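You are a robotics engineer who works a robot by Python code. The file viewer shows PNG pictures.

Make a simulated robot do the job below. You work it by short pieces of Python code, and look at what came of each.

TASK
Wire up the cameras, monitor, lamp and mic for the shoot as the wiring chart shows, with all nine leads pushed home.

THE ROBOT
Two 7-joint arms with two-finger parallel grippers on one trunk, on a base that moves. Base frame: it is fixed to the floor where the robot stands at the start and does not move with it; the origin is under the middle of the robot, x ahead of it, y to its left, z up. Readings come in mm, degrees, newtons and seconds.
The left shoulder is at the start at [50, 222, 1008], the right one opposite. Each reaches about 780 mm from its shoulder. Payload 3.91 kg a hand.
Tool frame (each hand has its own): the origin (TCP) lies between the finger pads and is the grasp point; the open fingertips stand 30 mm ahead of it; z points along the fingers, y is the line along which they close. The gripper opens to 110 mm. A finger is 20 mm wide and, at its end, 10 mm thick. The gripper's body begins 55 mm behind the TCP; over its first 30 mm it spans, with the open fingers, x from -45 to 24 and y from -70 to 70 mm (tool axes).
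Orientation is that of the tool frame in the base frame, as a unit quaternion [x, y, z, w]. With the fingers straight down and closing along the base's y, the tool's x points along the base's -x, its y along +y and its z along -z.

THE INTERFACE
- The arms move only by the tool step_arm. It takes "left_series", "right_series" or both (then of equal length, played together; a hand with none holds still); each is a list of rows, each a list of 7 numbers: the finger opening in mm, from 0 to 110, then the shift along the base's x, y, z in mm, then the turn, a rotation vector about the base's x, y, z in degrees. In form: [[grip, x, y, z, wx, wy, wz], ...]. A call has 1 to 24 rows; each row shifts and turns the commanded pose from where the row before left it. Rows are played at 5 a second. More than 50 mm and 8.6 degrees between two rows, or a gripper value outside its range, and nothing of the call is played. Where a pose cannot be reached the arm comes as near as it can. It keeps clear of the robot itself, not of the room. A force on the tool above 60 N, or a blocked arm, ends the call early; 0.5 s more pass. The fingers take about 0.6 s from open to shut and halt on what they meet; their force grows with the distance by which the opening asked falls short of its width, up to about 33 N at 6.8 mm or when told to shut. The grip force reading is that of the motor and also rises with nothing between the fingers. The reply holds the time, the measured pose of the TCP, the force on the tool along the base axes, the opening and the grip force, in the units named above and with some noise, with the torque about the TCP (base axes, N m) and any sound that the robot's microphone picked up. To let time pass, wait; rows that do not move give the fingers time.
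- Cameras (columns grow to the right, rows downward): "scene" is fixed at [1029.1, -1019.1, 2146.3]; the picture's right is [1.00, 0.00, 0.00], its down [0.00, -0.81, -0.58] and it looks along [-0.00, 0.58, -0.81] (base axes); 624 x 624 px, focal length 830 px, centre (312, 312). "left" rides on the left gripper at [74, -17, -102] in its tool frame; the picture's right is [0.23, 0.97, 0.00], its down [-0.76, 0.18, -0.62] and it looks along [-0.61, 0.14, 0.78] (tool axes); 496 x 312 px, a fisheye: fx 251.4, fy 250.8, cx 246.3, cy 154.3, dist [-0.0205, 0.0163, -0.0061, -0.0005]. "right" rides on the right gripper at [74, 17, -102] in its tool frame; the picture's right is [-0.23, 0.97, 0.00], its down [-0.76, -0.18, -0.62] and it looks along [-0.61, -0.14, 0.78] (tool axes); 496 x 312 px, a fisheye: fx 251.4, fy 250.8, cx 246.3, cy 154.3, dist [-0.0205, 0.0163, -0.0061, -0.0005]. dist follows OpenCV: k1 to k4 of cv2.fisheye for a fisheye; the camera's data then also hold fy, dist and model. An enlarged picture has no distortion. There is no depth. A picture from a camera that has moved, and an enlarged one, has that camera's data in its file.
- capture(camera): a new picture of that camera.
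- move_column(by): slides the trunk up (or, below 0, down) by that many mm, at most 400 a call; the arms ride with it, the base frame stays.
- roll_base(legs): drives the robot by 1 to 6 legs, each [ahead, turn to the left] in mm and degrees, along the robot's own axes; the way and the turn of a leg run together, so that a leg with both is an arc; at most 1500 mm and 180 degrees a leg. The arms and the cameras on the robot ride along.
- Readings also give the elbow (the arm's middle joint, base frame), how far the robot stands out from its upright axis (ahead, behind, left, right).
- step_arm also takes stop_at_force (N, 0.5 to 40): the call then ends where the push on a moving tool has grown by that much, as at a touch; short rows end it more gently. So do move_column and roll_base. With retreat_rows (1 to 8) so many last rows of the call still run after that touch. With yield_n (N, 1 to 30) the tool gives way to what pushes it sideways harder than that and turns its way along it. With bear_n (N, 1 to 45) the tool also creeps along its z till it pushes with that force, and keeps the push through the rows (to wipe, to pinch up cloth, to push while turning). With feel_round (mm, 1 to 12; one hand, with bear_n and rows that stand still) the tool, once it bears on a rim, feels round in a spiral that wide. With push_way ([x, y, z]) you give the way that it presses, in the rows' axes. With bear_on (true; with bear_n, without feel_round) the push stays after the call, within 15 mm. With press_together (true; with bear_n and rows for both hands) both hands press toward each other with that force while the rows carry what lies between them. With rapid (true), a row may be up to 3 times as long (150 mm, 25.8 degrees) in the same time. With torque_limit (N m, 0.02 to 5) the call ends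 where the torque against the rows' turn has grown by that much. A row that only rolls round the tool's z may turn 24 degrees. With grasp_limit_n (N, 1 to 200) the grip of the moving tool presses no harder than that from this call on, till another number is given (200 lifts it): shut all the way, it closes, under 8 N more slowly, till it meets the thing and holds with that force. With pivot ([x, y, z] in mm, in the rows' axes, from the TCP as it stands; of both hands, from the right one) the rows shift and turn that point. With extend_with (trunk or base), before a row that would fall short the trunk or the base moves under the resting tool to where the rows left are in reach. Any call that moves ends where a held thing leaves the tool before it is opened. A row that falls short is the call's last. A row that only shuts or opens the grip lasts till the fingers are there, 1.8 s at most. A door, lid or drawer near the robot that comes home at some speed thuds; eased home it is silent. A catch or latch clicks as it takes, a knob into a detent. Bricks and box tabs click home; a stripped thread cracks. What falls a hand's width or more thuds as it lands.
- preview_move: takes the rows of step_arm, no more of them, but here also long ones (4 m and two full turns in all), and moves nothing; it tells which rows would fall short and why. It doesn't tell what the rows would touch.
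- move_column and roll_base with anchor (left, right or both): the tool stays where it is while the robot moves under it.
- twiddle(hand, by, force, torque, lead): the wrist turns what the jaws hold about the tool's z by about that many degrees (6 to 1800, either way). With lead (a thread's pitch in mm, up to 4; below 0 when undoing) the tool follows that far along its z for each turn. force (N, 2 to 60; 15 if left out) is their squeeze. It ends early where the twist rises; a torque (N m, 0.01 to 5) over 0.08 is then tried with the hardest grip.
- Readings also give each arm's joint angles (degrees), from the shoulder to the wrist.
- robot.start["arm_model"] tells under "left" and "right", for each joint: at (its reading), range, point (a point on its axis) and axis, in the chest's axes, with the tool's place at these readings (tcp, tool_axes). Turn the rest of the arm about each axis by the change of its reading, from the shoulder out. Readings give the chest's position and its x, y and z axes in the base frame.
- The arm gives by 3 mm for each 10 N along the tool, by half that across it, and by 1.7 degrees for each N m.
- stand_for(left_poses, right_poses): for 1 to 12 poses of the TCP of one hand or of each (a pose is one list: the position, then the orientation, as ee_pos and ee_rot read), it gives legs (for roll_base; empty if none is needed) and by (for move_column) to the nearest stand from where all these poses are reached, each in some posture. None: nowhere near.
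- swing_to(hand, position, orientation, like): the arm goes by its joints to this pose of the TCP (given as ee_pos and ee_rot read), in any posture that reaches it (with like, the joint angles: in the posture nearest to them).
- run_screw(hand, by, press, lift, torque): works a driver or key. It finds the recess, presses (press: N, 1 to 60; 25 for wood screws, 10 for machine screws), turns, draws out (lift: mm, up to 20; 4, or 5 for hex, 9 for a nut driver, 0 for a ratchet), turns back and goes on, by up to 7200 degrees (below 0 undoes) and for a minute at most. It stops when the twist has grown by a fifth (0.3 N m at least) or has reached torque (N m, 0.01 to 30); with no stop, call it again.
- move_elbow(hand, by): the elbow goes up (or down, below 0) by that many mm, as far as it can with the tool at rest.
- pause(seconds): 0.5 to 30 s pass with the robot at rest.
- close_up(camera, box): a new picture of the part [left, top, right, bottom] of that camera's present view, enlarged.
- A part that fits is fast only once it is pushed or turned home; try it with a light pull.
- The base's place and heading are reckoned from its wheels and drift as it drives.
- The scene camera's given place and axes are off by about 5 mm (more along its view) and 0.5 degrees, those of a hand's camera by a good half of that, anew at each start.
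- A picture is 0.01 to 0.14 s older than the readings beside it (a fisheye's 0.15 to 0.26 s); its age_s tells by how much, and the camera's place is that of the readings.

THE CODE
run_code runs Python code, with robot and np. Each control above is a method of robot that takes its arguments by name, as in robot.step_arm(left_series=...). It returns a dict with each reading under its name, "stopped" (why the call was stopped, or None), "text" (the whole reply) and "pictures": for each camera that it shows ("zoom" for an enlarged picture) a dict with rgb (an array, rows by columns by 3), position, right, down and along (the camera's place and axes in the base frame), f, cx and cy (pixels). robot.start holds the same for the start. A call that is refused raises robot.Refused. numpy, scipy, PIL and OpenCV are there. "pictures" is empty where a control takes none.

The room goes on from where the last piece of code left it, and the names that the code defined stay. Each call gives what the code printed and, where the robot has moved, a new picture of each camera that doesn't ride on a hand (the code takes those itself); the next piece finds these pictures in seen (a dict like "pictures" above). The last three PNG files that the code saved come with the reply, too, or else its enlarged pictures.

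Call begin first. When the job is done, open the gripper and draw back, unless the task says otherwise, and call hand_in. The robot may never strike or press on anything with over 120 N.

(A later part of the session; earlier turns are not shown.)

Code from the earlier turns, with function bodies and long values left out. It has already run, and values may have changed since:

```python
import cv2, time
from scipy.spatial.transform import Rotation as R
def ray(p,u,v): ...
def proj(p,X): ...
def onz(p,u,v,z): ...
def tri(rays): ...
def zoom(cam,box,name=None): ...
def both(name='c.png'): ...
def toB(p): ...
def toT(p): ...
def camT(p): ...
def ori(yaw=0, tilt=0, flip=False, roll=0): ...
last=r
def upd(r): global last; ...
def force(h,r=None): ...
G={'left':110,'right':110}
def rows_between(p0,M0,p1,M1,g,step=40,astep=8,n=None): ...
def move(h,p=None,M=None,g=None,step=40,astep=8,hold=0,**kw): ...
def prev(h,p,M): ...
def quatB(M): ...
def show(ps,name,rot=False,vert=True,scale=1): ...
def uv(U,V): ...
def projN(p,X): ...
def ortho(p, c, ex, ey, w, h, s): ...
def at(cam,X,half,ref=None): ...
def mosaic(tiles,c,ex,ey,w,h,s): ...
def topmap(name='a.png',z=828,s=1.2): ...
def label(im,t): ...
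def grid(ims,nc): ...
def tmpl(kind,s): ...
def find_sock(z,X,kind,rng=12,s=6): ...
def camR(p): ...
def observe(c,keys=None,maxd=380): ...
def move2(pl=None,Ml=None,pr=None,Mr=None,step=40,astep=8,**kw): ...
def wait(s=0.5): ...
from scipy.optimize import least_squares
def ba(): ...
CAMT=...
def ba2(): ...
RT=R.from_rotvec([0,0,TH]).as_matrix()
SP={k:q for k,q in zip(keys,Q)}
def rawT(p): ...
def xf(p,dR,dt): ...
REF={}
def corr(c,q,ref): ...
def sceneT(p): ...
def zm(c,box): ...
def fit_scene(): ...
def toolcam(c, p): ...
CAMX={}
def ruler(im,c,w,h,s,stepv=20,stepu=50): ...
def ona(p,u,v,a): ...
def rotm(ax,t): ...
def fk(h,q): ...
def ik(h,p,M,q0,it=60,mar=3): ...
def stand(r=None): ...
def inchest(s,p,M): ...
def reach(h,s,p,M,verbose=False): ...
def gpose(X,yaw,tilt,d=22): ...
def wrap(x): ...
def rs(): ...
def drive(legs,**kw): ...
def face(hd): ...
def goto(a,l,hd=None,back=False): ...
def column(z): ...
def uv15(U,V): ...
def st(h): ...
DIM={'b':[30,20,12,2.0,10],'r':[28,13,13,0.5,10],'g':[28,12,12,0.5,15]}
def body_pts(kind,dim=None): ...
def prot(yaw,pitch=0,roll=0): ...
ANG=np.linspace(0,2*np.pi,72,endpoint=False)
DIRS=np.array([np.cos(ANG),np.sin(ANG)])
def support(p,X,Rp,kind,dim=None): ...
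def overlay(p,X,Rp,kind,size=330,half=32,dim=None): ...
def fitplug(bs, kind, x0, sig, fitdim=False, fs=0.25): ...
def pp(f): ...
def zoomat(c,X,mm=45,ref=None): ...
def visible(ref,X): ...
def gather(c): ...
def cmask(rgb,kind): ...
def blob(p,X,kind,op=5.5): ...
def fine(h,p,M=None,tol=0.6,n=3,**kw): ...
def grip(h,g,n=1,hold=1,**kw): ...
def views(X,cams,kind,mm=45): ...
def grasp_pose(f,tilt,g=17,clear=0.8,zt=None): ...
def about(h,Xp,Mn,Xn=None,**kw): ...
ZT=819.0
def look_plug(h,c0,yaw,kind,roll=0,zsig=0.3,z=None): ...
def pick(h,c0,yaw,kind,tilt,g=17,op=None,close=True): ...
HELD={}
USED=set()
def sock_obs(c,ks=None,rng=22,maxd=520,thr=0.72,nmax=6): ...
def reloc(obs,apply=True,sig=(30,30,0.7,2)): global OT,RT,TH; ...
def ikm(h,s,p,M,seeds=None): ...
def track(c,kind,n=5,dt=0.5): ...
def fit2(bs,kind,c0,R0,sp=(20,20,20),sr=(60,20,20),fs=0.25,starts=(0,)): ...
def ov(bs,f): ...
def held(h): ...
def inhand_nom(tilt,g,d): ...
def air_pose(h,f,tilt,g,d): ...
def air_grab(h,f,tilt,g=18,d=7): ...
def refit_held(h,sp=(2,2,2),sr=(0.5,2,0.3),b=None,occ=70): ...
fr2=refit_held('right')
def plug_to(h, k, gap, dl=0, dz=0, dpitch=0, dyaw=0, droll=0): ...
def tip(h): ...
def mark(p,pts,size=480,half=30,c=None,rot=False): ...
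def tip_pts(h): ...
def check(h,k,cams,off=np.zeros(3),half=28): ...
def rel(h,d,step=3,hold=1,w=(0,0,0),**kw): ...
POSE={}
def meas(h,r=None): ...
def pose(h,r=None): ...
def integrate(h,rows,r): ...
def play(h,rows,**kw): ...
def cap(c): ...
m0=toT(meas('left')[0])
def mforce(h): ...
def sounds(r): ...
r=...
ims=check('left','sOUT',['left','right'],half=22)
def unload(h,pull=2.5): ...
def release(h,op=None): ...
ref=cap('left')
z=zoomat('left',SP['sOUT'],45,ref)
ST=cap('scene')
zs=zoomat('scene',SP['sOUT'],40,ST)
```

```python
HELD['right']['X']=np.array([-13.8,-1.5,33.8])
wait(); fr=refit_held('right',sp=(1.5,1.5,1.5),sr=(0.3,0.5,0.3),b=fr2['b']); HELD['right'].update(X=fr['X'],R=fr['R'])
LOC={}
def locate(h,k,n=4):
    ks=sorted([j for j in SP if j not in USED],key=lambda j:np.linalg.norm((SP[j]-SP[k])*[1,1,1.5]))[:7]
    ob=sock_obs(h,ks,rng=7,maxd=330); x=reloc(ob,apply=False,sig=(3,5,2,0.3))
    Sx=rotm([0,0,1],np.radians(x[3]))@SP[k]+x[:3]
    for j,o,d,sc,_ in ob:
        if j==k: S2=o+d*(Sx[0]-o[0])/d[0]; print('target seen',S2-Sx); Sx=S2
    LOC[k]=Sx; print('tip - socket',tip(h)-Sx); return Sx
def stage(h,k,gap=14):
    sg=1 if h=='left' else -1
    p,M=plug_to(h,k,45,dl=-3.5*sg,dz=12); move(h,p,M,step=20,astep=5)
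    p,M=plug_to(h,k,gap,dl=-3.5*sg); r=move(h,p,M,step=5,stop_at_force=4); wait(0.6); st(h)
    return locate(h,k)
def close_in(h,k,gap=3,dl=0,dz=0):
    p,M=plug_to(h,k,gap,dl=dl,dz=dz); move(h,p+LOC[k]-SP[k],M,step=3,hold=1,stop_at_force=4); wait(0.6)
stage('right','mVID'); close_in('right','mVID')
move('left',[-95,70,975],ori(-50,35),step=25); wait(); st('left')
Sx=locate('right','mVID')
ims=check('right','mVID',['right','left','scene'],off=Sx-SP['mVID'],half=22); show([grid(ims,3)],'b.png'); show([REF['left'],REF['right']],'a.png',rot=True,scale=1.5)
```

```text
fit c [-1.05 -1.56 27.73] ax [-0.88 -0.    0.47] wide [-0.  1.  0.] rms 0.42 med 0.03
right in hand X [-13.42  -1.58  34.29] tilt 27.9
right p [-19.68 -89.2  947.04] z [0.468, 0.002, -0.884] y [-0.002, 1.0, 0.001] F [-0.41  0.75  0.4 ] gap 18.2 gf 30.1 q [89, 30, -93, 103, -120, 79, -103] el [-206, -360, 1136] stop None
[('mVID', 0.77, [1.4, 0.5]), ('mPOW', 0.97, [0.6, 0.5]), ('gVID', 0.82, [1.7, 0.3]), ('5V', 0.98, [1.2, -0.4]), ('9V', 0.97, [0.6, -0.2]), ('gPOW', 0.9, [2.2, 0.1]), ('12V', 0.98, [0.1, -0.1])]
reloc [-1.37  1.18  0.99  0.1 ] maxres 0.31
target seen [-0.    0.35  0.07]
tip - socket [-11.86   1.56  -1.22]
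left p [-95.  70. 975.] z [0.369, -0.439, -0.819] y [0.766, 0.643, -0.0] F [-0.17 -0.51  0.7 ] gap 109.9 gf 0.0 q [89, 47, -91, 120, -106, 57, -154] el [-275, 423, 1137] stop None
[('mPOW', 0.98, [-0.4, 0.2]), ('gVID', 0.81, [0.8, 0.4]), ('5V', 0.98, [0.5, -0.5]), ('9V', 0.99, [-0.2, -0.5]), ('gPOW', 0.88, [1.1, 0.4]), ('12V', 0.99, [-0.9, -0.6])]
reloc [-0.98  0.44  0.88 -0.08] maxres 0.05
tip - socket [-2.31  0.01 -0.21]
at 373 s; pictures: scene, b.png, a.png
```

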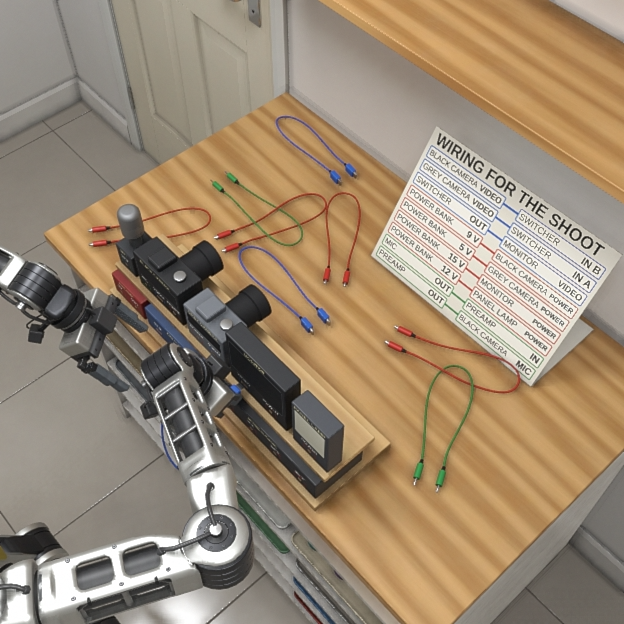

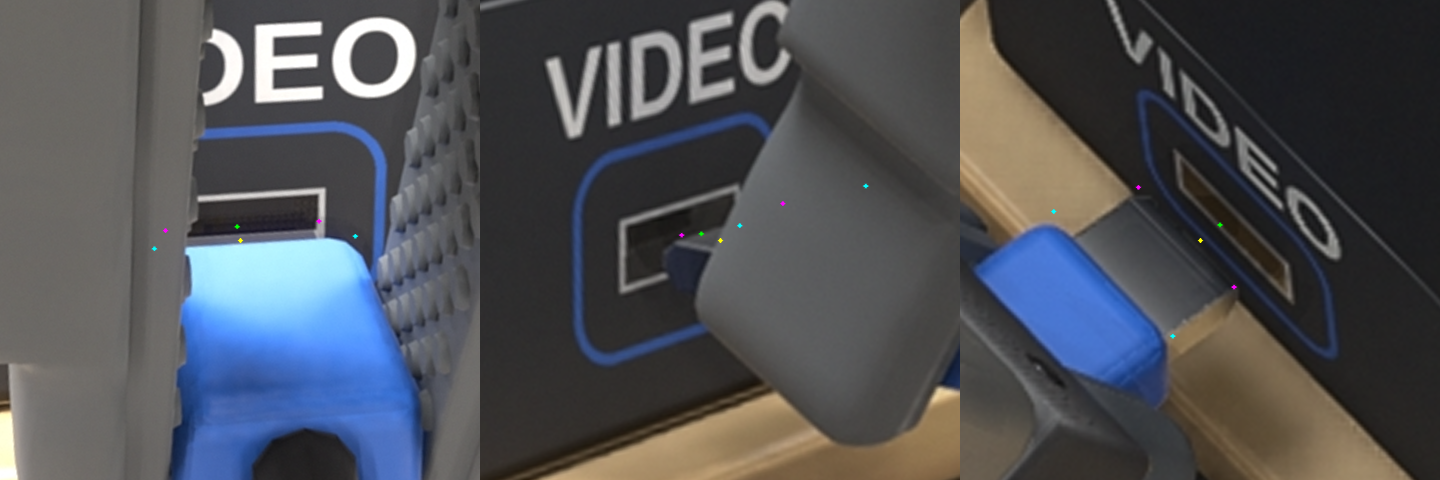

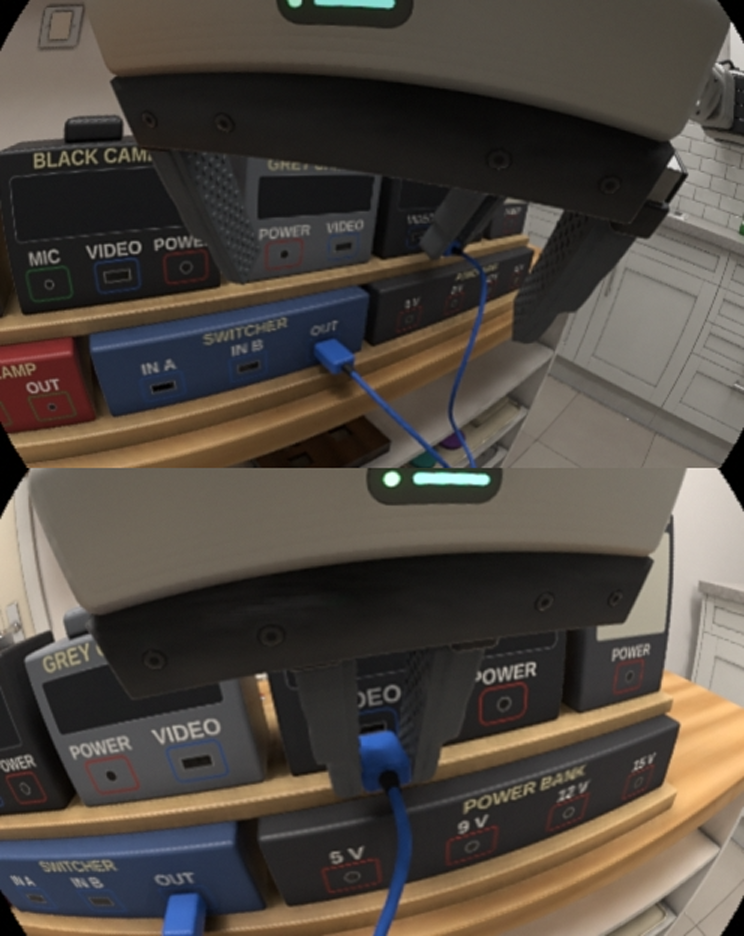

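```python
def push(h,gap,fmax=27,fend=19):
    Lt=DIM[HELD[h]['kind']][4]; rel(h,[0,0,0],hold=3); F0=mforce(h); tr=0; snap=False; lat=np.zeros(2); log=[]; res='?'
    for i in range(32):
        F=mforce(h)-F0 if i else np.zeros(3); c=np.clip(np.sign(F[1:])*np.maximum(np.abs(F[1:]-np.array([0,0]))-1.5,0)*0.1,-0.5,0.5)
        if np.abs(lat+c).max()>2.5: c*=0
        lat+=c; stp=1.5 if not snap else 1.2
        r=rel(h,[stp,c[0],c[1]],step=3,hold=2); tr+=stp; F=mforce(h)-F0; dep=tr+0.29*F[0]-gap; s_=sounds(r)
        log.append(f"{dep:.1f}:{F[0]:.0f},{F[1]:.0f},{F[2]:.0f}"+('*'+s_[0] if s_ else ''))
        if any('snap' in x or 'click' in x for x in s_): snap=True
        if r['stopped']: res='stopped'; break
        if snap and -F[0]>fend: res='home'; break
        if -F[0]>8 and dep<1.8 and not snap: res='miss'; break
        if -F[0]>fmax: res='jam'; break
        if dep>Lt+7: res='far'; break
    print(res,' '.join(log),'lat',lat); return res
def unload(h,pull=3.0):
    for i in range(8):
        F=mforce(h); e=F-np.array([pull,0,0])
        if abs(e[0])<1.0 and np.abs(e[1:]).max()<2.5: break
        d=np.clip(e*np.array([0.28,0.15,0.15]),-4,4); rel(h,d,step=2,hold=3)
        if sounds(last): print(sounds(last))
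    print('unload',mforce(h),'after',i)
res=push('right',2.3)
if res=='home':
    unload('right'); release('right'); USED.add('mVID'); rel('right',[-40,0,30],step=15); move('right',[-130,-170,1040],ori(0,20),g=110,step=25)
wait(); ref=cap('left'); z=zoomat('left',SP['mVID'],45,ref); ST=cap('scene'); zs=zoomat('scene',SP['mVID'],40,ST)
show([z['rgb'][::-1,::-1],zs],'b.png',vert=False); show([ref,cap('right')],'a.png',rot=True,scale=1.5)
```

```text
home -0.7:0,-1,0 0.9:1,-0,0 2.3:0,-1,0 3.3:-1,-1,0 4.4:-3,-1,0 5.5:-4,-1,1 6.4:-6,-1,1 7.5:-8,-2,1 8.2:-10,-2,1 9.2:-12,-2,1 11.1:-11,-1,1 12.7:-10,-2,1*heard: snap 13.2:-13,-2,1 13.9:-14,-2,2 14.1:-18,-3,2 14.5:-21,-3,2 lat [-0.49  0.03]
unload [ 2.55  1.45 -0.27] after 5
released [-0.39  0.47  0.8 ] []
at 397 s; pictures: scene, b.png, a.png
```

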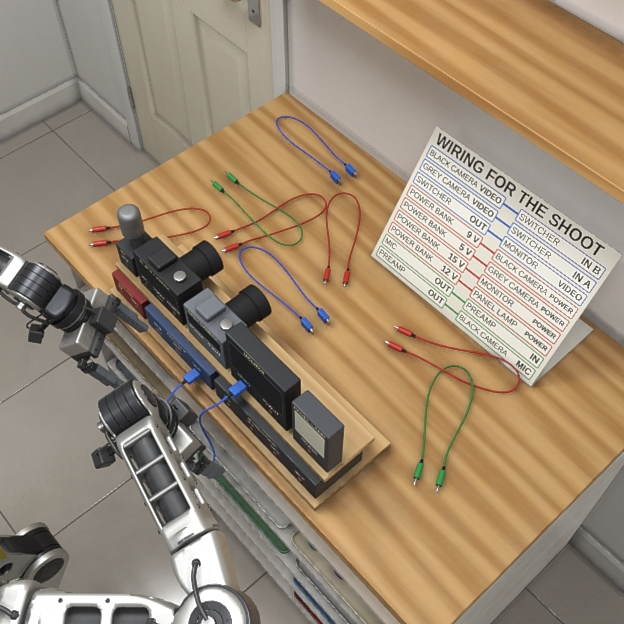

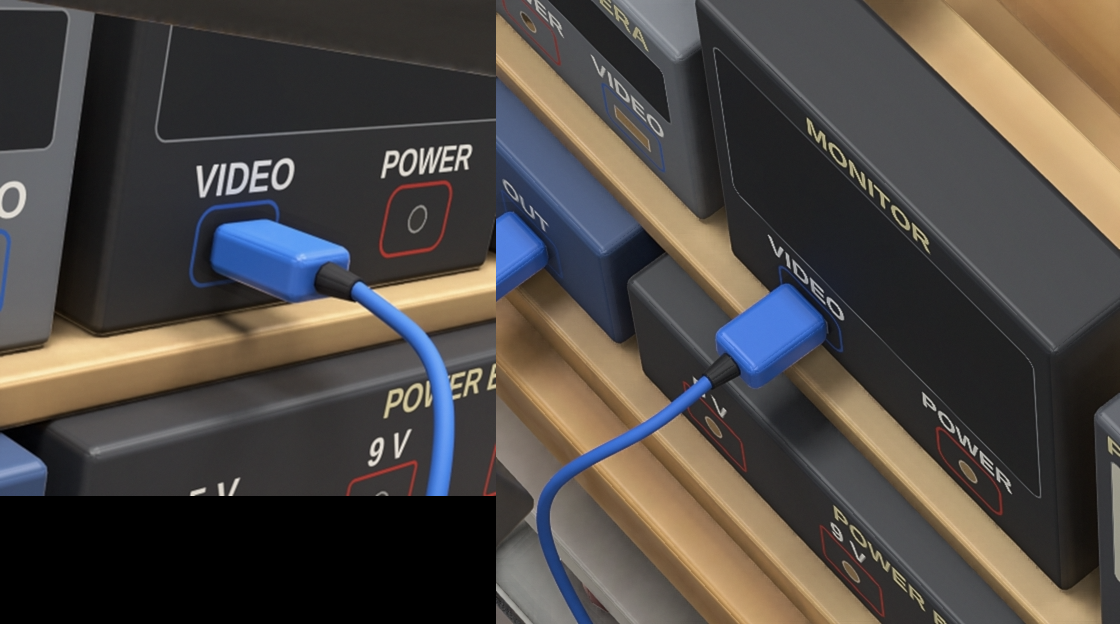

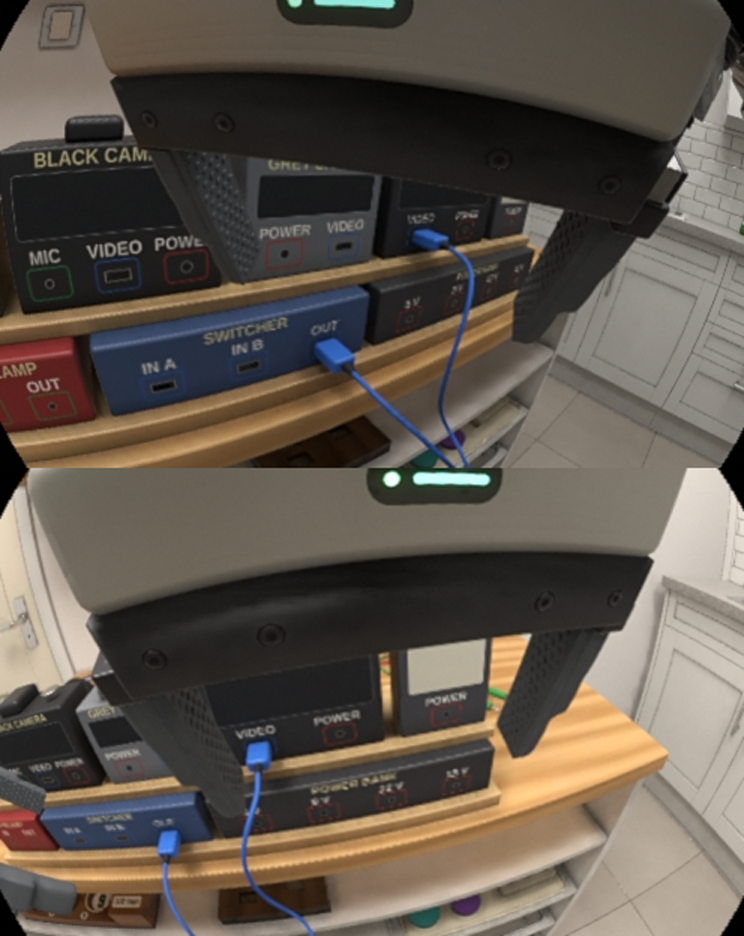

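```python
def move2(pl=None,Ml=None,pr=None,Mr=None,step=40,astep=8,**kw):
    p0,M0=pose('left'); q0,N0=pose('right')
    pl=p0 if pl is None else pl; Ml=M0 if Ml is None else Ml; pr=q0 if pr is None else pr; Mr=N0 if Mr is None else Mr
    n=max(len(rows_between(p0,M0,pl,Ml,0,step,astep)),len(rows_between(q0,N0,pr,Mr,0,step,astep)))
    a_=rows_between(p0,M0,pl,Ml,G['left'],n=n); b_=rows_between(q0,N0,pr,Mr,G['right'],n=n)
    for i in range(0,n,24):
        r=upd(robot.step_arm(left_series=a_[i:i+24],right_series=b_[i:i+24],**kw)); integrate('left',a_[i:i+24],r); integrate('right',b_[i:i+24],r)
        if r['stopped']: print('STOPPED',r['stopped']); break
    return r
move2([-170,330,1090],ori(60,0),[-220,-200,1120],ori(0,10))
drive([[135,0]]); s=stand(); print(s)
reach('left',s,*gpose([72,452,825],155,20,28),True); reach('left',s,*gpose([55,422,825],155,20,28),True)
move('left',[40,440,960],ori(120,0)); move('left',[50,440,900],ori(155,10)); wait(); st('left')
RA=[np.array([72,452,825.]),np.array([55,420,825.])]
ref=cap('left'); show([ref],'a.png',rot=True,scale=2)
V_=[views(X,['left'],'r') for X in RA]
move('left',[60,400,905],ori(95,0)); wait()
for v,X in zip(V_,RA): v+=views(X,['left'],'r')
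ims=[]
for v,X in zip(V_,RA):
    f=fitplug(v,'r',list(X)+[155,0,0],[15,15,1,15,1,1],fitdim=True); pp(f); X[:]=f['c']; ims+=[overlay(b['p'],f['X'],f['R'],'r',dim=f['dim']) for b in v]
show([grid(ims,4)],'b.png')
```

```text
drive None [-397.08   -9.97    1.17] [433.0, 293.0, 563.0, 524.0]
[-400.07   -8.85    1.21 1141.4 ]
left err 0.1 q [ 79.  46. -94.  50. -96.  95. -21.] elbow [-141.  418. 1098.]
left err 0.0 q [ 79.  49. -94.  63. -95.  95. -12.] elbow [-154.  431. 1101.]
left p [ 50.46 439.86 897.8 ] z [-0.154, 0.067, -0.986] y [-0.425, -0.905, 0.005] F [0.04 0.36 0.  ] gap 109.9 gf 0.1 q [86, 62, -96, 76, -91, 90, -12] el [-203, 471, 1134] stop None
plug c [ 73.61 454.93 826.  ] ypr [149.34   0.18   0.07] rms 0.31 med 0.1 dim [26.32 11.48 13.    0.6  10.  ]
plug c [ 52.59 421.32 825.06] ypr [148.79  -1.37  -0.  ] rms 0.53 med 0.12 dim [26.39 11.5  13.    0.23 10.  ]
at 408 s; pictures: scene, a.png, b.png
```

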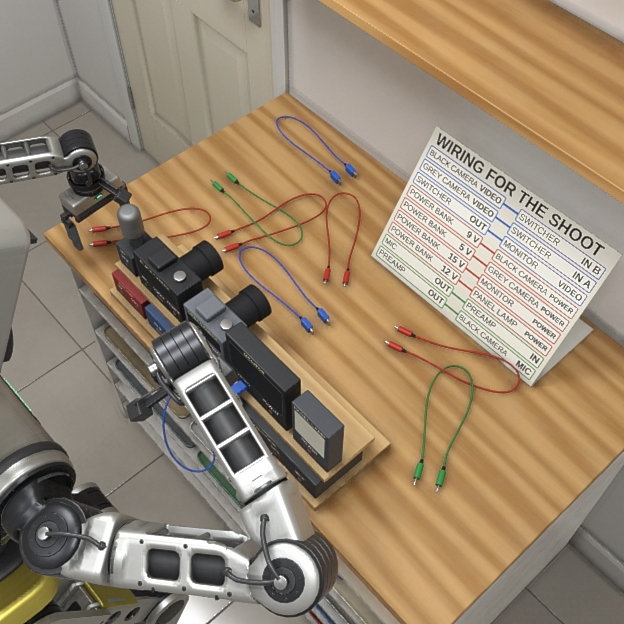

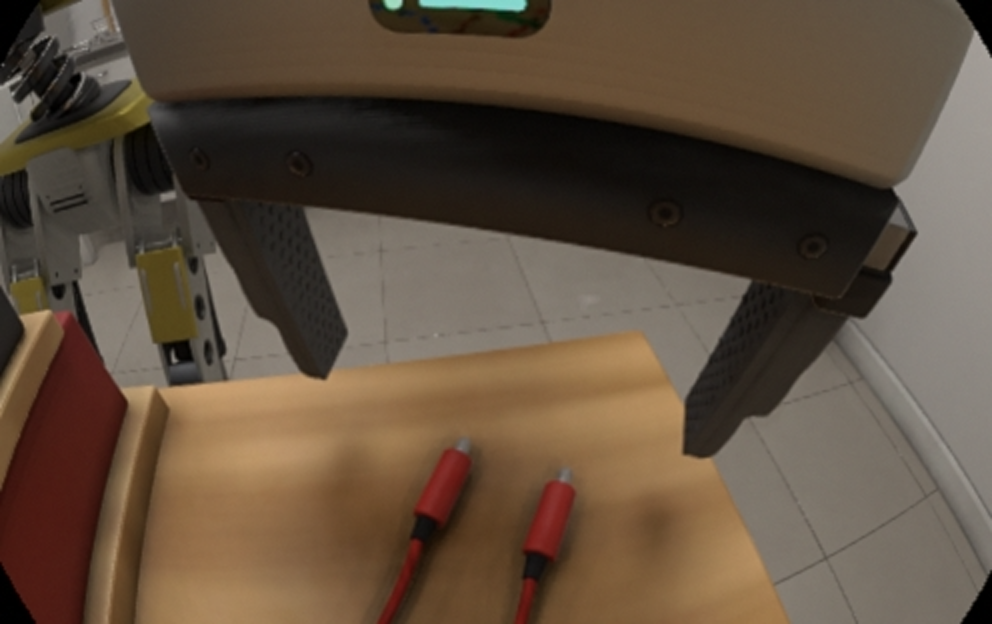

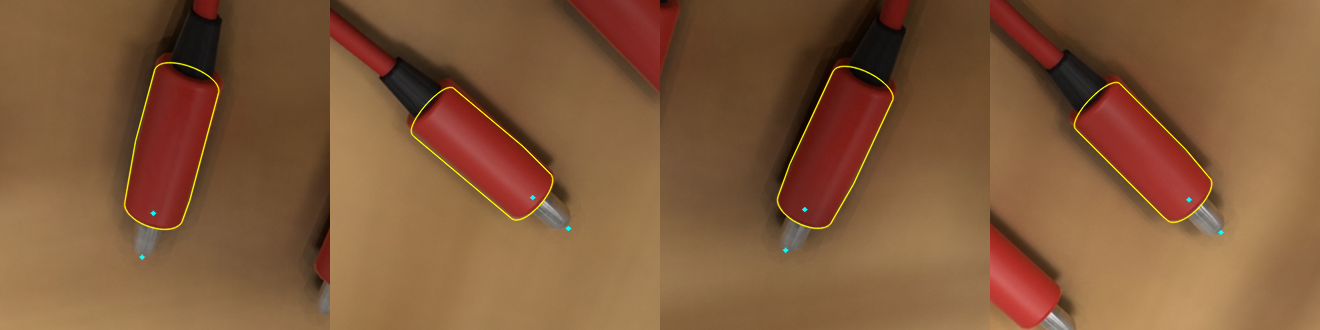

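```python
DIM['r']=[28,12,12,0.5,10]; DIM['b'][4]=10
def blob(p,X,kind,op=5.5,ax=None):
    sc=p['f']/((X-p['position'])@p['along']); m=cmask(p['rgb'],kind).astype(np.uint8)
    el=lambda mm:cv2.getStructuringElement(cv2.MORPH_ELLIPSE,(int(mm*sc)|1,int(mm*sc)|1))
    mo=cv2.morphologyEx(m,cv2.MORPH_OPEN,el(op))
    n,lab,stt,cen=cv2.connectedComponentsWithStats(mo)
    if n<2: return None
    uv_=proj(p,X); i=1+np.argmin(np.linalg.norm(cen[1:]-uv_,axis=1))
    m1=cv2.morphologyEx(m,cv2.MORPH_OPEN,el(0.5))
    mm=(cv2.dilate((lab==i).astype(np.uint8),el(8))>0)&(m1>0)
    n2,lab2=cv2.connectedComponents(mm.astype(np.uint8)); j=np.bincount(lab2[(lab==i)&mm]).argmax(); mm=lab2==j
    ys,xs=np.nonzero(mm); hull=cv2.convexHull(np.c_[xs,ys].astype(np.int32))[:,0].astype(float)
    return dict(p=p,h=(hull@DIRS).max(0)+0.5,sc=sc,cen=np.array([xs.mean(),ys.mean()]),mask=mm)
def rearw(b,c,ax,kind,ang=48):
    d=proj(b['p'],c-5*ax)-proj(b['p'],c); d/=np.linalg.norm(d)
    w=np.ones(len(ANG))
    if kind!='b': w[(d@DIRS)>np.cos(np.radians(ang))]=0.15
    b['w']=w; return b
def look_flat(h,c0,yaw,kind,zsig=0.5,z=None,roll=0):
    wait(0.6); c0=np.array([c0[0],c0[1],(ZT+6) if z is None else z]); R0_=prot(yaw,0,roll)
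    b=rearw(views(c0,[h],kind)[0],c0,R0_[:,0],kind)
    f=fit2([b],kind,c0,R0_,sp=(25,25,zsig),sr=(3 if kind=='b' else 0.1,0.3 if roll==0 else 20,25 if roll==0 else 0.3)); f['yaw']=np.degrees(np.arctan2(f['R'][1,0],f['R'][0,0])); f['yaw']=yaw+wrap(f['yaw']-yaw)
    return f,ov([b],f)[0]
def feel_down(h,maxd=7,thr=1.3,up=0.3):
    rel(h,[0,0,0],hold=3); F0=mforce(h); 
    for i in range(int(maxd/0.8)):
        rel(h,[0,0,-0.8],hold=3); F=mforce(h)-F0
        if F[2]>thr:
            print('touch after',round(0.8*(i+1),1),F); rel(h,[0,0,F[2]*0.3+up],hold=1); return True
    print('no touch'); return False
def pick(h,c0,yaw,kind,tilt,g=17,op=None,high=40):
    op=op or (34 if kind=='b' else 26)
    f=dict(c=np.array(c0,float),yaw=yaw,kind=kind); p,M=grasp_pose(f,tilt,g)
    move(h,p+[0,0,high],M,g=60); f,im=look_flat(h,c0,yaw,kind)
    p,M=grasp_pose(f,tilt,g); move(h,p+[0,0,16],M,g=op+8); f,im2=look_flat(h,f['c'],f['yaw'],kind); p,M=grasp_pose(f,tilt,g)
    G[h]=op; r=move(h,p+[0,0,2.0],M,step=4,stop_at_force=3)
    if r['stopped']: st(h); return None,[im,im2]
    ok=feel_down(h); p1,M1=pose(h); print('aimed',p,'at',p1)
    # the plug lies on the bench that the fingers just felt: recompute along the ray with that height
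    zt=(p1+M1@[10*np.sign(tilt),0,30])[2]-0.3
    o=p1+M1@CAMX[h][0]; X=f['X']; print('bench',zt,'plug z',X[2])
    grip(h,15,n=2,hold=0) if kind!='b' else None
    grip(h,0,hold=2,grasp_limit_n=10); grip(h,0,hold=2,grasp_limit_n=200); wait(0.5); st(h)
    Xi=M1.T@(np.array([X[0],X[1],zt+6])-p1); Xi[1]=YC[h]
    HELD[h]=dict(kind=kind,X=Xi,R=inhand_nom(tilt,0,0)[1]); print(HELD[h]['X'])
    return f,[im,im2]
YC={'left':-0.8,'right':-1.5}
def refit_held(h,sp=(1.2,1.2,1.2),sr=(0.3,0.7,0.3),b=None,occ=65,keep=True):
    H=HELD[h]; k=H['kind']; c=H['X']-14*H['R'][:,0]
    if b is None:
        ref=cap(h); X,Rp=held(h); z=toolcam(h,zoomat(h,X-10*Rp[:,0],40,ref)); b=blob(z,c,k)
    z=b['p']; d=proj(z,c+[0,5 if h=='right' else -5,0])-proj(z,c); d/=np.linalg.norm(d)
    rearw(b,c,H['R'][:,0],k); b['w']=b['w']*((d@DIRS)<np.cos(np.radians(occ)))
    f=fit2([b],k,c,H['R'],sp=sp,sr=sr,fs=0.6); f['b']=b
    print(h,'in hand X',H['X'],'->',f['X'],'tilt',round(np.degrees(np.arctan2(f['R'][2,0],-f['R'][0,0])),1))
    if keep: H.update(X=f['X'],R=f['R'])
    return f
f,ims=pick('left',RA[0],149,'r',20)
if f is not None:
    rel('left',[0,0,25],step=8); wait(0.6); fl=refit_held('left',keep=False); ims+=ov([fl['b']],fl)
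show([grid(ims,3)],'b.png')
```

```text
fit c [ 72.74 454.99 825.01] ax [-0.84  0.5  -0.21] wide [-0.51 -0.86  0.  ] rms 0.15 med 0.08
fit c [ 69.59 456.32 824.93] ax [-0.84  0.5  -0.2 ] wide [-0.51 -0.86  0.  ] rms 0.17 med 0.07
touch after 3.2 [-0.52  0.29  2.45]
aimed [ 80.46 449.91 851.41] at [ 80.46 449.91 851.25]
bench 819.3350000000003 plug z 822.190448401363
left p [ 80.46 449.91 851.25] z [-0.295, 0.174, -0.94] y [-0.508, -0.861, -0.0] F [-0.54 -0.32 -0.3 ] gap 10.5 gf 28.8 q [80, 46, -97, 53, -96, 94, -25] el [-142, 420, 1102] stop None
[-15.89  -0.8   33.36]
fit c [-3.54 -0.91 28.61] ax [-0.86  0.    0.5 ] wide [ 0.  1. -0.] rms 0.18 med 0.04
left in hand X [-15.89  -0.8   33.36] -> [-15.65  -0.88  35.65] tilt 30.2
at 424 s; pictures: scene, b.png
```

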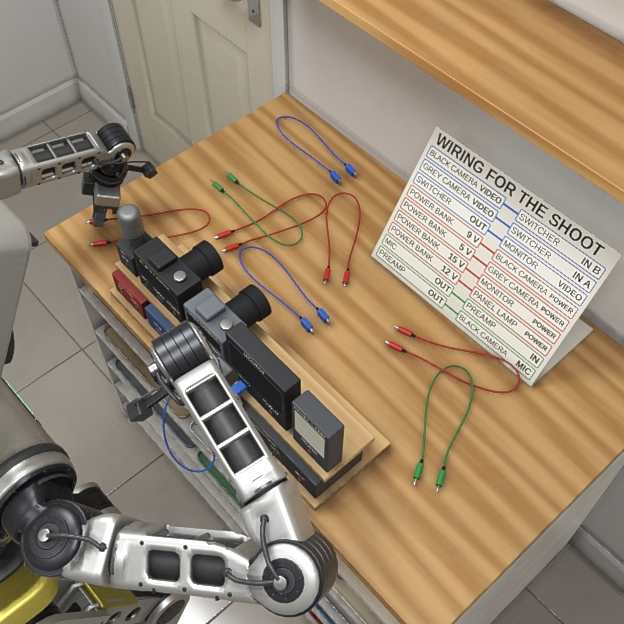

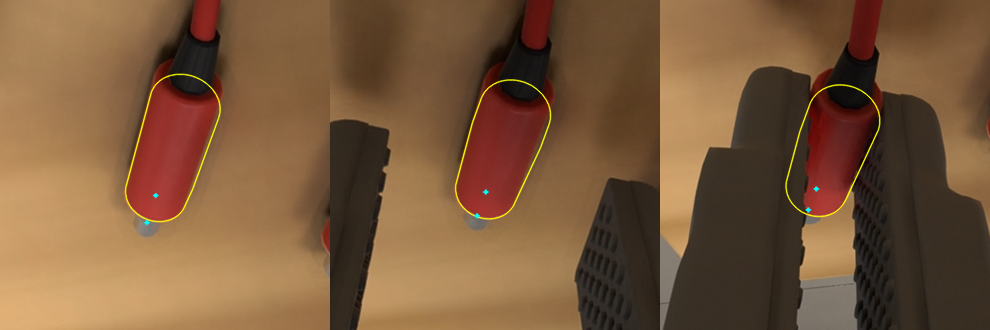

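```python
def cmask(rgb,kind):
    f=cv2.GaussianBlur(rgb,(0,0),0.8).astype(np.float32)+4; r_,g_,b_=f[...,0],f[...,1],f[...,2]
    if kind=='b': return (b_>1.05*r_)&(b_>1.2*g_)&(b_-g_>8)
    if kind=='g': return (g_>1.17*r_)&(g_>1.15*b_)&(g_-r_>6)
    return (r_>1.5*g_)&(r_-g_>14)&((g_-b_)<0.22*(r_-g_))
def blob(p,X,kind,op=5.5):
    sc=p['f']/((X-p['position'])@p['along']); m=cmask(p['rgb'],kind).astype(np.uint8)
    el=lambda mm:cv2.getStructuringElement(cv2.MORPH_ELLIPSE,(int(mm*sc)|1,int(mm*sc)|1))
    mo=cv2.morphologyEx(m,cv2.MORPH_OPEN,el(op))
    n,lab,stt,cen=cv2.connectedComponentsWithStats(mo)
    if n<2: return None
    uv_=proj(p,X); i=1+np.argmin(np.linalg.norm(cen[1:]-uv_,axis=1))
    m1=cv2.morphologyEx(m,cv2.MORPH_OPEN,el(0.5))
    mm=(cv2.distanceTransform((lab!=i).astype(np.uint8),cv2.DIST_L2,5)<9*sc)&(m1>0)
    n2,lab2=cv2.connectedComponents(mm.astype(np.uint8)); j=np.bincount(lab2[(lab==i)&mm]).argmax(); mm=lab2==j
    ys,xs=np.nonzero(mm); hull=cv2.convexHull(np.c_[xs,ys].astype(np.int32))[:,0].astype(float)
    return dict(p=p,h=(hull@DIRS).max(0)+0.5,sc=sc,cen=np.array([xs.mean(),ys.mean()]),mask=mm,hull=hull)
def fit2(bs,kind,c0,R0,sp=(20,20,20),sr=(60,20,20),fs=0.25,starts=(0,),quiet=False):
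    c0=np.array(c0,float); Lb=DIM[kind][0]; best=None
    def un(x):
        Rp=R0@R.from_rotvec([0,x[4],x[5]],degrees=True).as_matrix()@rotm([1,0,0],np.radians(x[3])); return c0+x[:3]+Rp[:,0]*Lb/2,Rp
    def data(x):
        X,Rp=un(x); return np.concatenate([(support(b['p'],X,Rp,kind)-b['h'])/b['sc']*b.get('w',1) for b in bs])
    def res(x,rob):
        d=data(x)/fs
        if rob: d=np.sign(d)*np.sqrt(np.log1p(d*d))
        return np.concatenate([d*0.6,x[:3]/np.array(sp),x[3:]/np.array(sr)])
    for s0 in starts:
        s=least_squares(res,[0,0,0,s0,0,0],args=(0,)); s=least_squares(res,s.x,args=(1,))
        if best is None or s.cost<best.cost: best=s
    s=best; X,Rp=un(s.x); d=data(s.x)
    f=dict(c=c0+s.x[:3],X=X,R=Rp,rms=float(np.sqrt((d**2).mean())),med=float(np.median(np.abs(d))),kind=kind)
    if not quiet: print('fit c',f['c'],'ax',np.round(Rp[:,0],3).tolist(),'wide',np.round(Rp[:,1],3).tolist() if kind=='b' else '','rms',round(f['rms'],2),'med',round(f['med'],2))
    return f
def rearw(b,c,ax,kind,ang=30):
    d=proj(b['p'],c-5*ax)-proj(b['p'],c); d/=np.linalg.norm(d)
    w=np.ones(len(ANG))
    if kind!='b': w[(d@DIRS)>np.cos(np.radians(ang))]=0.15
    b['w']=w; return b
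def ov(bs,f):
    out=[]
    for b in bs:
        q=dict(b['p']); im=q['rgb'].copy(); e=cv2.morphologyEx(b['mask'].astype(np.uint8),cv2.MORPH_GRADIENT,np.ones((2,2),np.uint8))>0; im[e]=(255,255,255); q['rgb']=im
        out.append(overlay(q,f['X'],f['R'],f['kind']))
    return out
ims=[]
for v,X in zip(V_,RA):
    v=[rearw(blob(b['p'],X,'r'),X,prot(149)[:,0],'r') for b in v]
    for b in v:
        f=fit2([b],'r',X,prot(149),sp=(20,20,20),sr=(0.1,0.3,20)); ims+=ov([b],f)
fl=refit_held('left',keep=False); ims+=ov([fl['b']],fl)
show([grid(ims,3)],'b.png')
```

```text
fit c [ 72.36 455.59 821.73] ax [-0.853, 0.521, -0.0] wide  rms 0.1 med 0.06
fit c [ 73.53 458.74 819.15] ax [-0.85, 0.526, -0.0] wide  rms 0.09 med 0.05
fit c [ 51.56 421.16 822.01] ax [-0.857, 0.516, -0.0] wide  rms 0.13 med 0.08
fit c [ 52.45 422.8  820.92] ax [-0.853, 0.523, -0.0] wide  rms 0.1 med 0.07
fit c [-2.15 -0.98 29.15] ax [-0.939, -0.001, 0.344] wide  rms 0.2 med 0.04
left in hand X [-15.89  -0.8   33.36] -> [-15.29  -0.99  33.97] tilt 20.1
at 424 s; pictures: b.png
```

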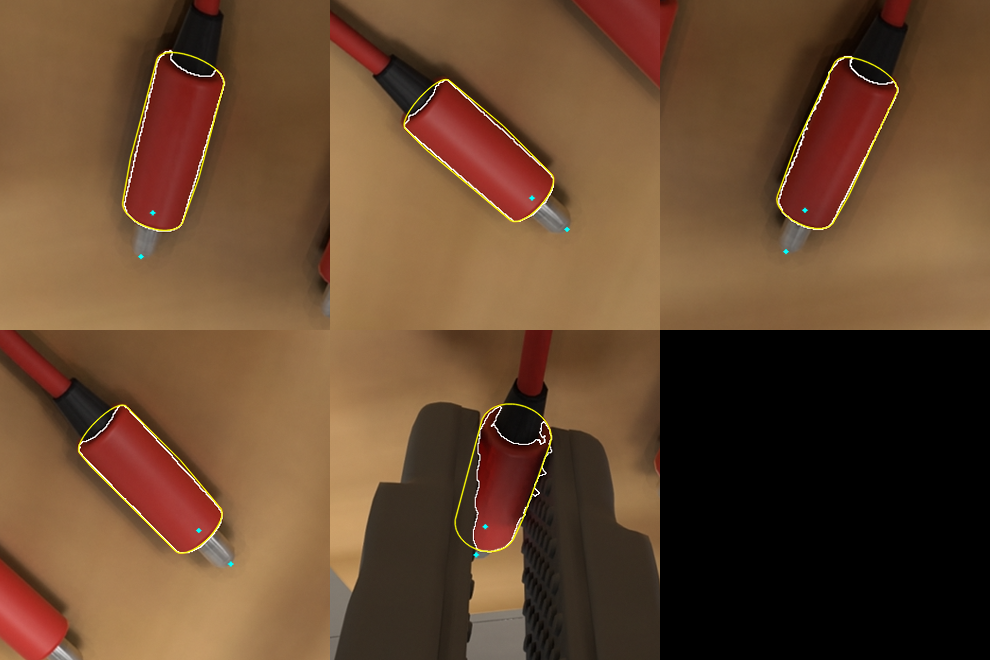

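```python
for v,X in zip(V_,RA):
    for b in v:
        b=blob(b['p'],X,'r'); f=fitplug([b],'r',[X[0],X[1],825,149,0,0],[15,15,0.01,15,0.01,1],fitdim=True); print(f['dim'],f['med'])
HELD['left'].update(X=fl['X'],R=fl['R'])
def smooth(h,p=None,M=None,n=21,**kw):
    p0,M0=pose(h); rows=rows_between(p0,M0,p0 if p is None else p,M0 if M is None else M,G[h],n=n); return play(h,rows,**kw)
def hang_pose(h,X,yaw):
    M=prot(yaw,90)@HELD[h]['R'].T; return np.array(X,float)-M@HELD[h]['X'],M
smooth('left',[100,410,1080],ori(110,15),n=14); st('left')
column(1225); st('left')
smooth('left',[60,410,1330],ori(40,45),n=21); st('left')
p,M=hang_pose('left',[10,380,1560],0); print(prev('left',p,M)['text']); smooth('left',p,M,n=21); st('left')
wait(1); ST=cap('scene')
```

```text
[27.67 11.41 12.    0.3  10.  ] 0.06725736679655528
[26.92 11.35 12.    0.06 10.  ] 0.06697400902918782
[27.92 11.48 12.    0.57 10.  ] 0.0848333555090722
[27.56 11.48 12.    0.39 10.  ] 0.059652592511241616
left p [ 100.  410. 1080.] z [-0.089, 0.243, -0.966] y [-0.94, -0.342, -0.0] F [ 0.48  0.25 -1.4 ] gap 10.5 gf 28.3 q [110, 49, -100, 68, -92, 108, -56] el [-160, 430, 1213] stop None
column None 1220.5 [-464.0, 18.0]
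left p [  98.86  409.8  1159.3 ] z [-0.093, 0.237, -0.967] y [-0.94, -0.34, 0.007] F [ 0.08 -0.07 -0.2 ] gap 10.5 gf 29.4 q [111, 49, -101, 67, -91, 108, -56] el [-161, 430, 1292] stop None
left p [  59.5   410.83 1330.4 ] z [0.541, 0.461, -0.703] y [-0.646, 0.763, 0.003] F [-0.56 -0.04 -1.1 ] gap 10.5 gf 28.8 q [136, 63, -100, 100, -109, 102, -116] el [-249, 471, 1333] stop None
every row is in reach
left p [ -14.85  381.03 1535.6 ] z [0.94, -0.0, 0.342] y [-0.002, 1.0, 0.005] F [-0.12  0.63 -0.3 ] gap 10.5 gf 29.1 q [142, 86, -86, 117, -124, 46, -135] el [-337, 510, 1256] stop None
at 439 s; pictures: scene
```

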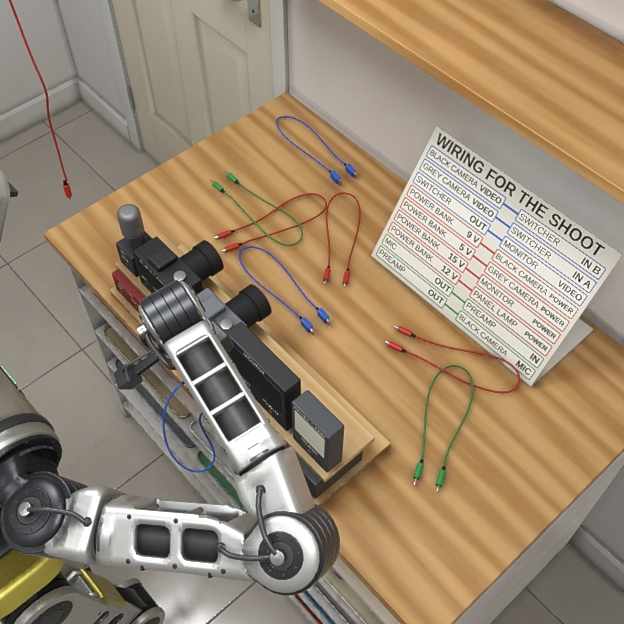

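```python
DIM['r']=[27.7,11.5,11.5,0.4,10]; DIM['g']=[27.8,11.7,11.7,0.4,14]
drive([[-160,0]]); s=stand(); print(s)
HP=np.array([s[0]+410,s[1]+120,1560.])
p,M=hang_pose('left',HP,10); print(prev('left',p,M)['text']); smooth('left',p,M,n=21); st('left')
Mg=ori(80,76,flip=True); Xp=HP+[0,0,-514]; pg=Xp+[-10,-55,60]
print(prev('right',pg,Mg)['text']); move('right',pg,Mg,astep=7,g=110); st('right')
wait(8)
def find_hanging(h,kind,Xp):
    ref=cap(h); z=zoomat(h,Xp,75,ref); b=blob(z,Xp,kind,op=5)
    o,d=ray(z,*b['cen']); X=o+d*((Xp[2]-o[2])/d[2]); return X
for i in range(4):
    wait(0.5); print(find_hanging('right','r',Xp))
show([REF['right']],'a.png',scale=2)
```

```text
drive None [-559.85  -10.35    0.87] [424.0, 293.0, 579.0, 524.0]
[-559.37  -10.24    1.18 1221.7 ]
every row is in reach
left p [-175.03  106.44 1534.1 ] z [0.928, 0.159, 0.337] y [-0.17, 0.986, 0.002] F [0.26 0.3  0.3 ] gap 10.5 gf 28.7 q [144, 33, -87, 120, -145, 97, -97] el [-363, 363, 1430] stop None
every row is in reach
right p [-159.45   57.25 1106.3 ] z [0.172, 0.954, -0.244] y [0.984, -0.178, -0.003] F [-0.17  0.41  0.1 ] gap 109.5 gf 0.1 q [78, 40, -91, 118, -98, 11, -4] el [-263, -404, 1174] stop None
[-148.93  119.56 1046.  ]
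[-120.94  127.28 1046.  ]
[-138.09  113.19 1046.  ]
[-164.63  104.34 1046.  ]
at 466 s; pictures: scene, a.png
```

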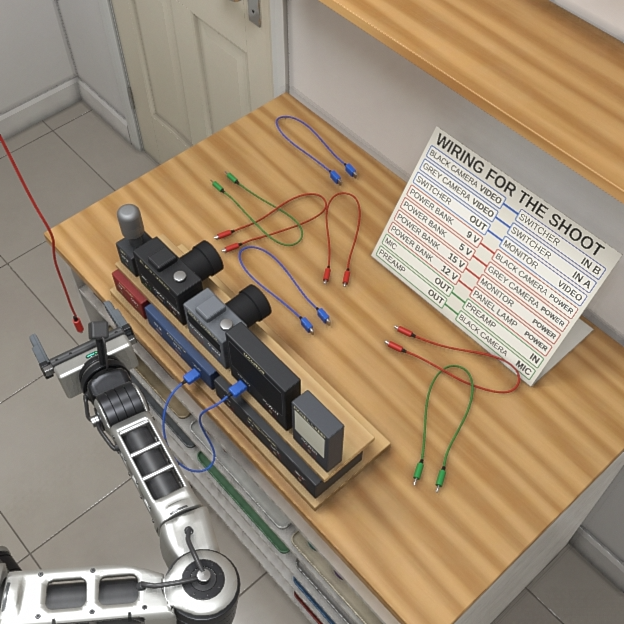

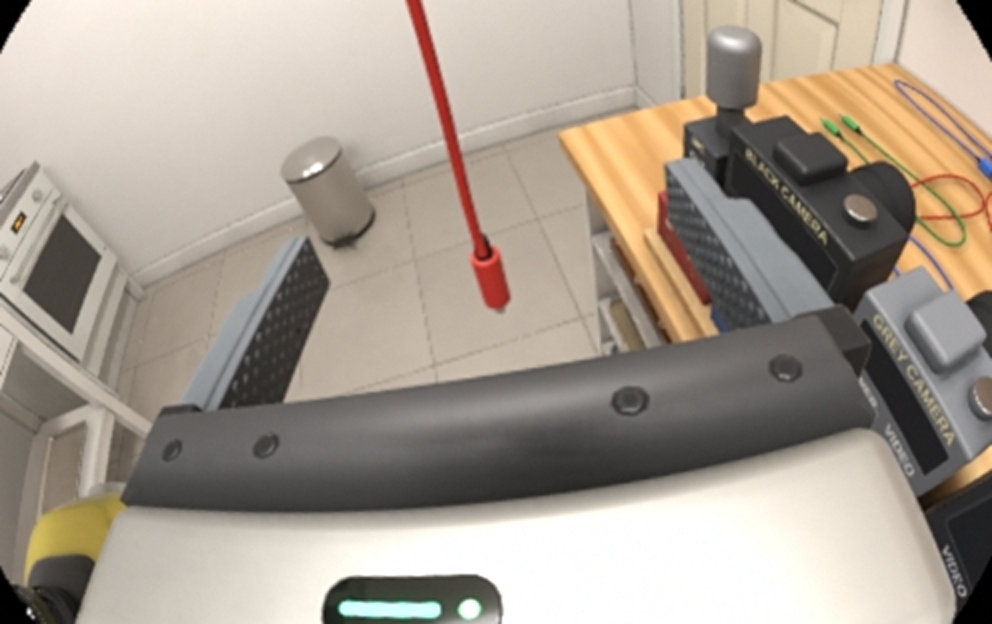

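```python
Mg=ori(100,76,flip=True); move('right',Xp+[10,-58,55],Mg,astep=4); st('right')
def settle(h,kind,Xp,tmax=90):
    t0=last['clock']
    while last['clock']-t0<tmax:
        pts=[]
        for i in range(3): wait(0.5); pts.append(find_hanging(h,kind,Xp))
        pts=np.array(pts); amp=np.linalg.norm(pts.max(0)-pts.min(0)); print(round(last['clock']-t0),round(amp,1),end='; ')
        if amp<0.8: break
        wait(float(np.clip(amp*0.8,4,20)))
    print(); return pts.mean(0)
t0=time.time(); Xs=settle('right','r',Xp); print(Xs,time.time()-t0)
b=rearw(views(Xs,['right'],'r')[0],Xs,np.array([0,0,-1.]),'r'); fh=fit2([b],'r',Xs,prot(0,-90),sp=(30,30,30),sr=(0.1,4,4))
show(ov([b],fh),'b.png')
```

```text
right p [-139.37   51.76 1101.  ] z [-0.168, 0.956, -0.242] y [0.985, 0.174, 0.0] F [-0.35 -0.1   0.1 ] gap 109.5 gf 0.1 q [65, 33, -71, 97, -49, 44, -64] el [-262, -373, 1120] stop None
2 0.3; 
[-144.45  115.27 1046.  ] 16.943138360977173
fit c [-143.34  110.82 1051.22] ax [-0.014, 0.022, -1.0] wide  rms 0.07 med 0.05
at 472 s; pictures: scene, b.png
```

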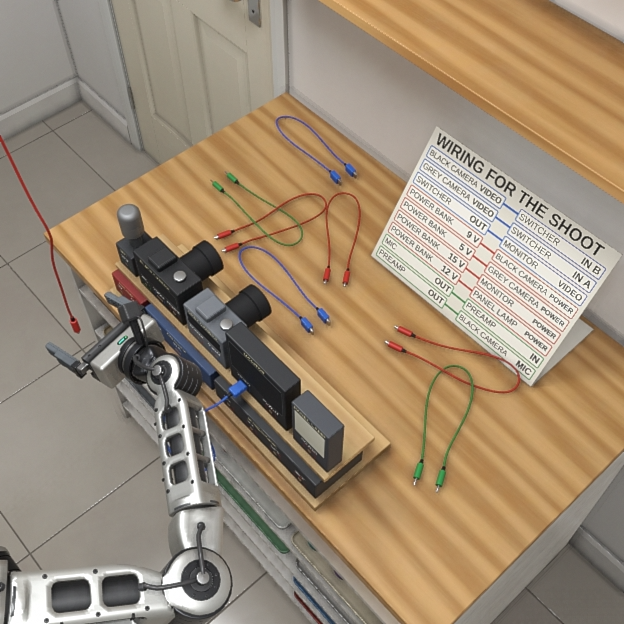

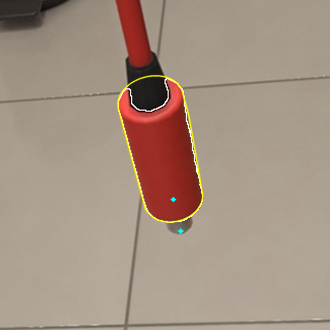

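```python
def tool2T(c,q):
    p,M=pose(c); o=dict(q); o['position']=p+M@q['position']
    for k in('right','down','along'): o[k]=M@q[k]
    return o
def zoom_keep(c,X,mm=45):
    # enlarged picture whose camera place follows my dead-reckoned hand pose
    pose(c); old=POSE.get(c); ref=cap(c); z=toolcam(c,zoomat(c,X,mm,ref))
    if old is not None: POSE[c]=old
    return tool2T(c,z)
def air_grab(h,f,b0,tilt,g=18,d=6):
    k=f['kind']; p,M=air_pose(h,f,tilt,g,d); G[h]=70
    def look(f,bs):
        wait(0.6); b=rearw(blob(zoom_keep(h,f['c']),f['c'],k),f['c'],f['R'][:,0],k)
        f1=fit2([b],k,f['c'],f['R'],sp=(8,8,8),sr=(10 if k=='b' else 0.1,3,3))
        if bs: f1=fit2(bs+[b],k,f['c'],f['R'],sp=(8,8,8),sr=(10 if k=='b' else 0.1,3,3))
        return f1,b
    move(h,p-45*M[:,2]-8*M[:,0],M,step=20,astep=4); f,b1=look(f,[]); 
    p,M=air_pose(h,f,tilt,g,d); move(h,p-22*M[:,2],M,step=10,astep=3); move(h,p-32*M[:,0]*0,M,step=8); f,b2=look(f,[b1])
    p,M=air_pose(h,f,tilt,g,d); p=p-YC[h]*M[:,1]; G[h]=40; move(h,p,M,step=4,astep=2)
    grip(h,24 if k=='b' else 16,n=3,hold=0); grip(h,0,hold=2,grasp_limit_n=8); grip(h,0,hold=2,grasp_limit_n=200); wait(0.5); st(h)
    Xi,Ri=inhand_nom(tilt,g,d); Xi[1]=YC[h]; HELD[h]=dict(kind=k,X=Xi,R=Ri)
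    fr=refit_held(h)
    return ov([b1,b2],f)+ov([fr['b']],fr)
ims=air_grab('right',fh,b,14,g=18,d=5)
show([grid(ims,3)],'b.png')
def halfway(M0,M1,t=0.5): return R.from_rotvec(t*R.from_matrix(M1@M0.T).as_rotvec()).as_matrix()@M0
def lower_both(top,ML,MR,pl,pr):
    oth='right' if top=='left' else 'left'; sg=1 if top=='left' else -1; s=stand()
    pt,Mt=pose(top); po,Mo=pose(oth); MT,MO=(ML,MR) if top=='left' else (MR,ML)
    move(top,[pt[0]-10,s[1]+sg*175,1400],halfway(Mt,MT,0.45),step=18,astep=5)
    a_=([s[0]+380,s[1]+sg*175,1210],halfway(Mt,MT,0.85)); b_=([s[0]+380,s[1]-sg*20,1100],halfway(Mo,MO))
    move2(*(a_+b_ if top=='left' else b_+a_),step=18,astep=5)
    move2(pl,ML,pr,MR,step=18,astep=5); st('left'); st('right')
if 8<last['right_finger_gap']<13:
    lower_both('left',ori(0,20),ori(0,14),[-170,130,1110],[-170,-100,1100])
```

```text
fit c [-142.84  109.75 1050.69] ax [-0.019, 0.037, -0.999] wide  rms 0.07 med 0.04
fit c [-143.13  111.27 1050.79] ax [-0.02, 0.037, -0.999] wide  rms 0.08 med 0.05
fit c [-144.57  115.3  1047.03] ax [0.012, -0.059, -0.998] wide  rms 0.16 med 0.09
right p [-139.03   92.31 1058.67] z [-0.164, 0.94, -0.3] y [0.985, 0.173, 0.001] F [-0.88  0.36  0.2 ] gap 10.6 gf 32.7 q [64, 25, -76, 91, -54, 41, -64] el [-250, -335, 1109] stop None
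fit c [-3.28 -1.46 26.59] ax [-0.97, 0.001, 0.245] wide  rms 0.26 med 0.1
right in hand X [-17.47  -1.5   29.35] -> [-16.71  -1.45  29.98] tilt 14.2
left p [-169.07  130.99 1112.3 ] z [0.341, -0.002, -0.94] y [-0.006, 1.0, -0.004] F [-0.11 -0.43 -0.2 ] gap 10.5 gf 28.8 q [108, 45, -94, 127, -95, 86, -98] el [-304, 410, 1289] stop None
right p [-170. -100. 1100.] z [0.242, 0.0, -0.97] y [0.0, 1.0, 0.0] F [0.35 0.1  0.6 ] gap 10.6 gf 32.5 q [102, 36, -90, 121, -92, 90, -94] el [-252, -383, 1278] stop None
at 493 s; pictures: scene, b.png
```

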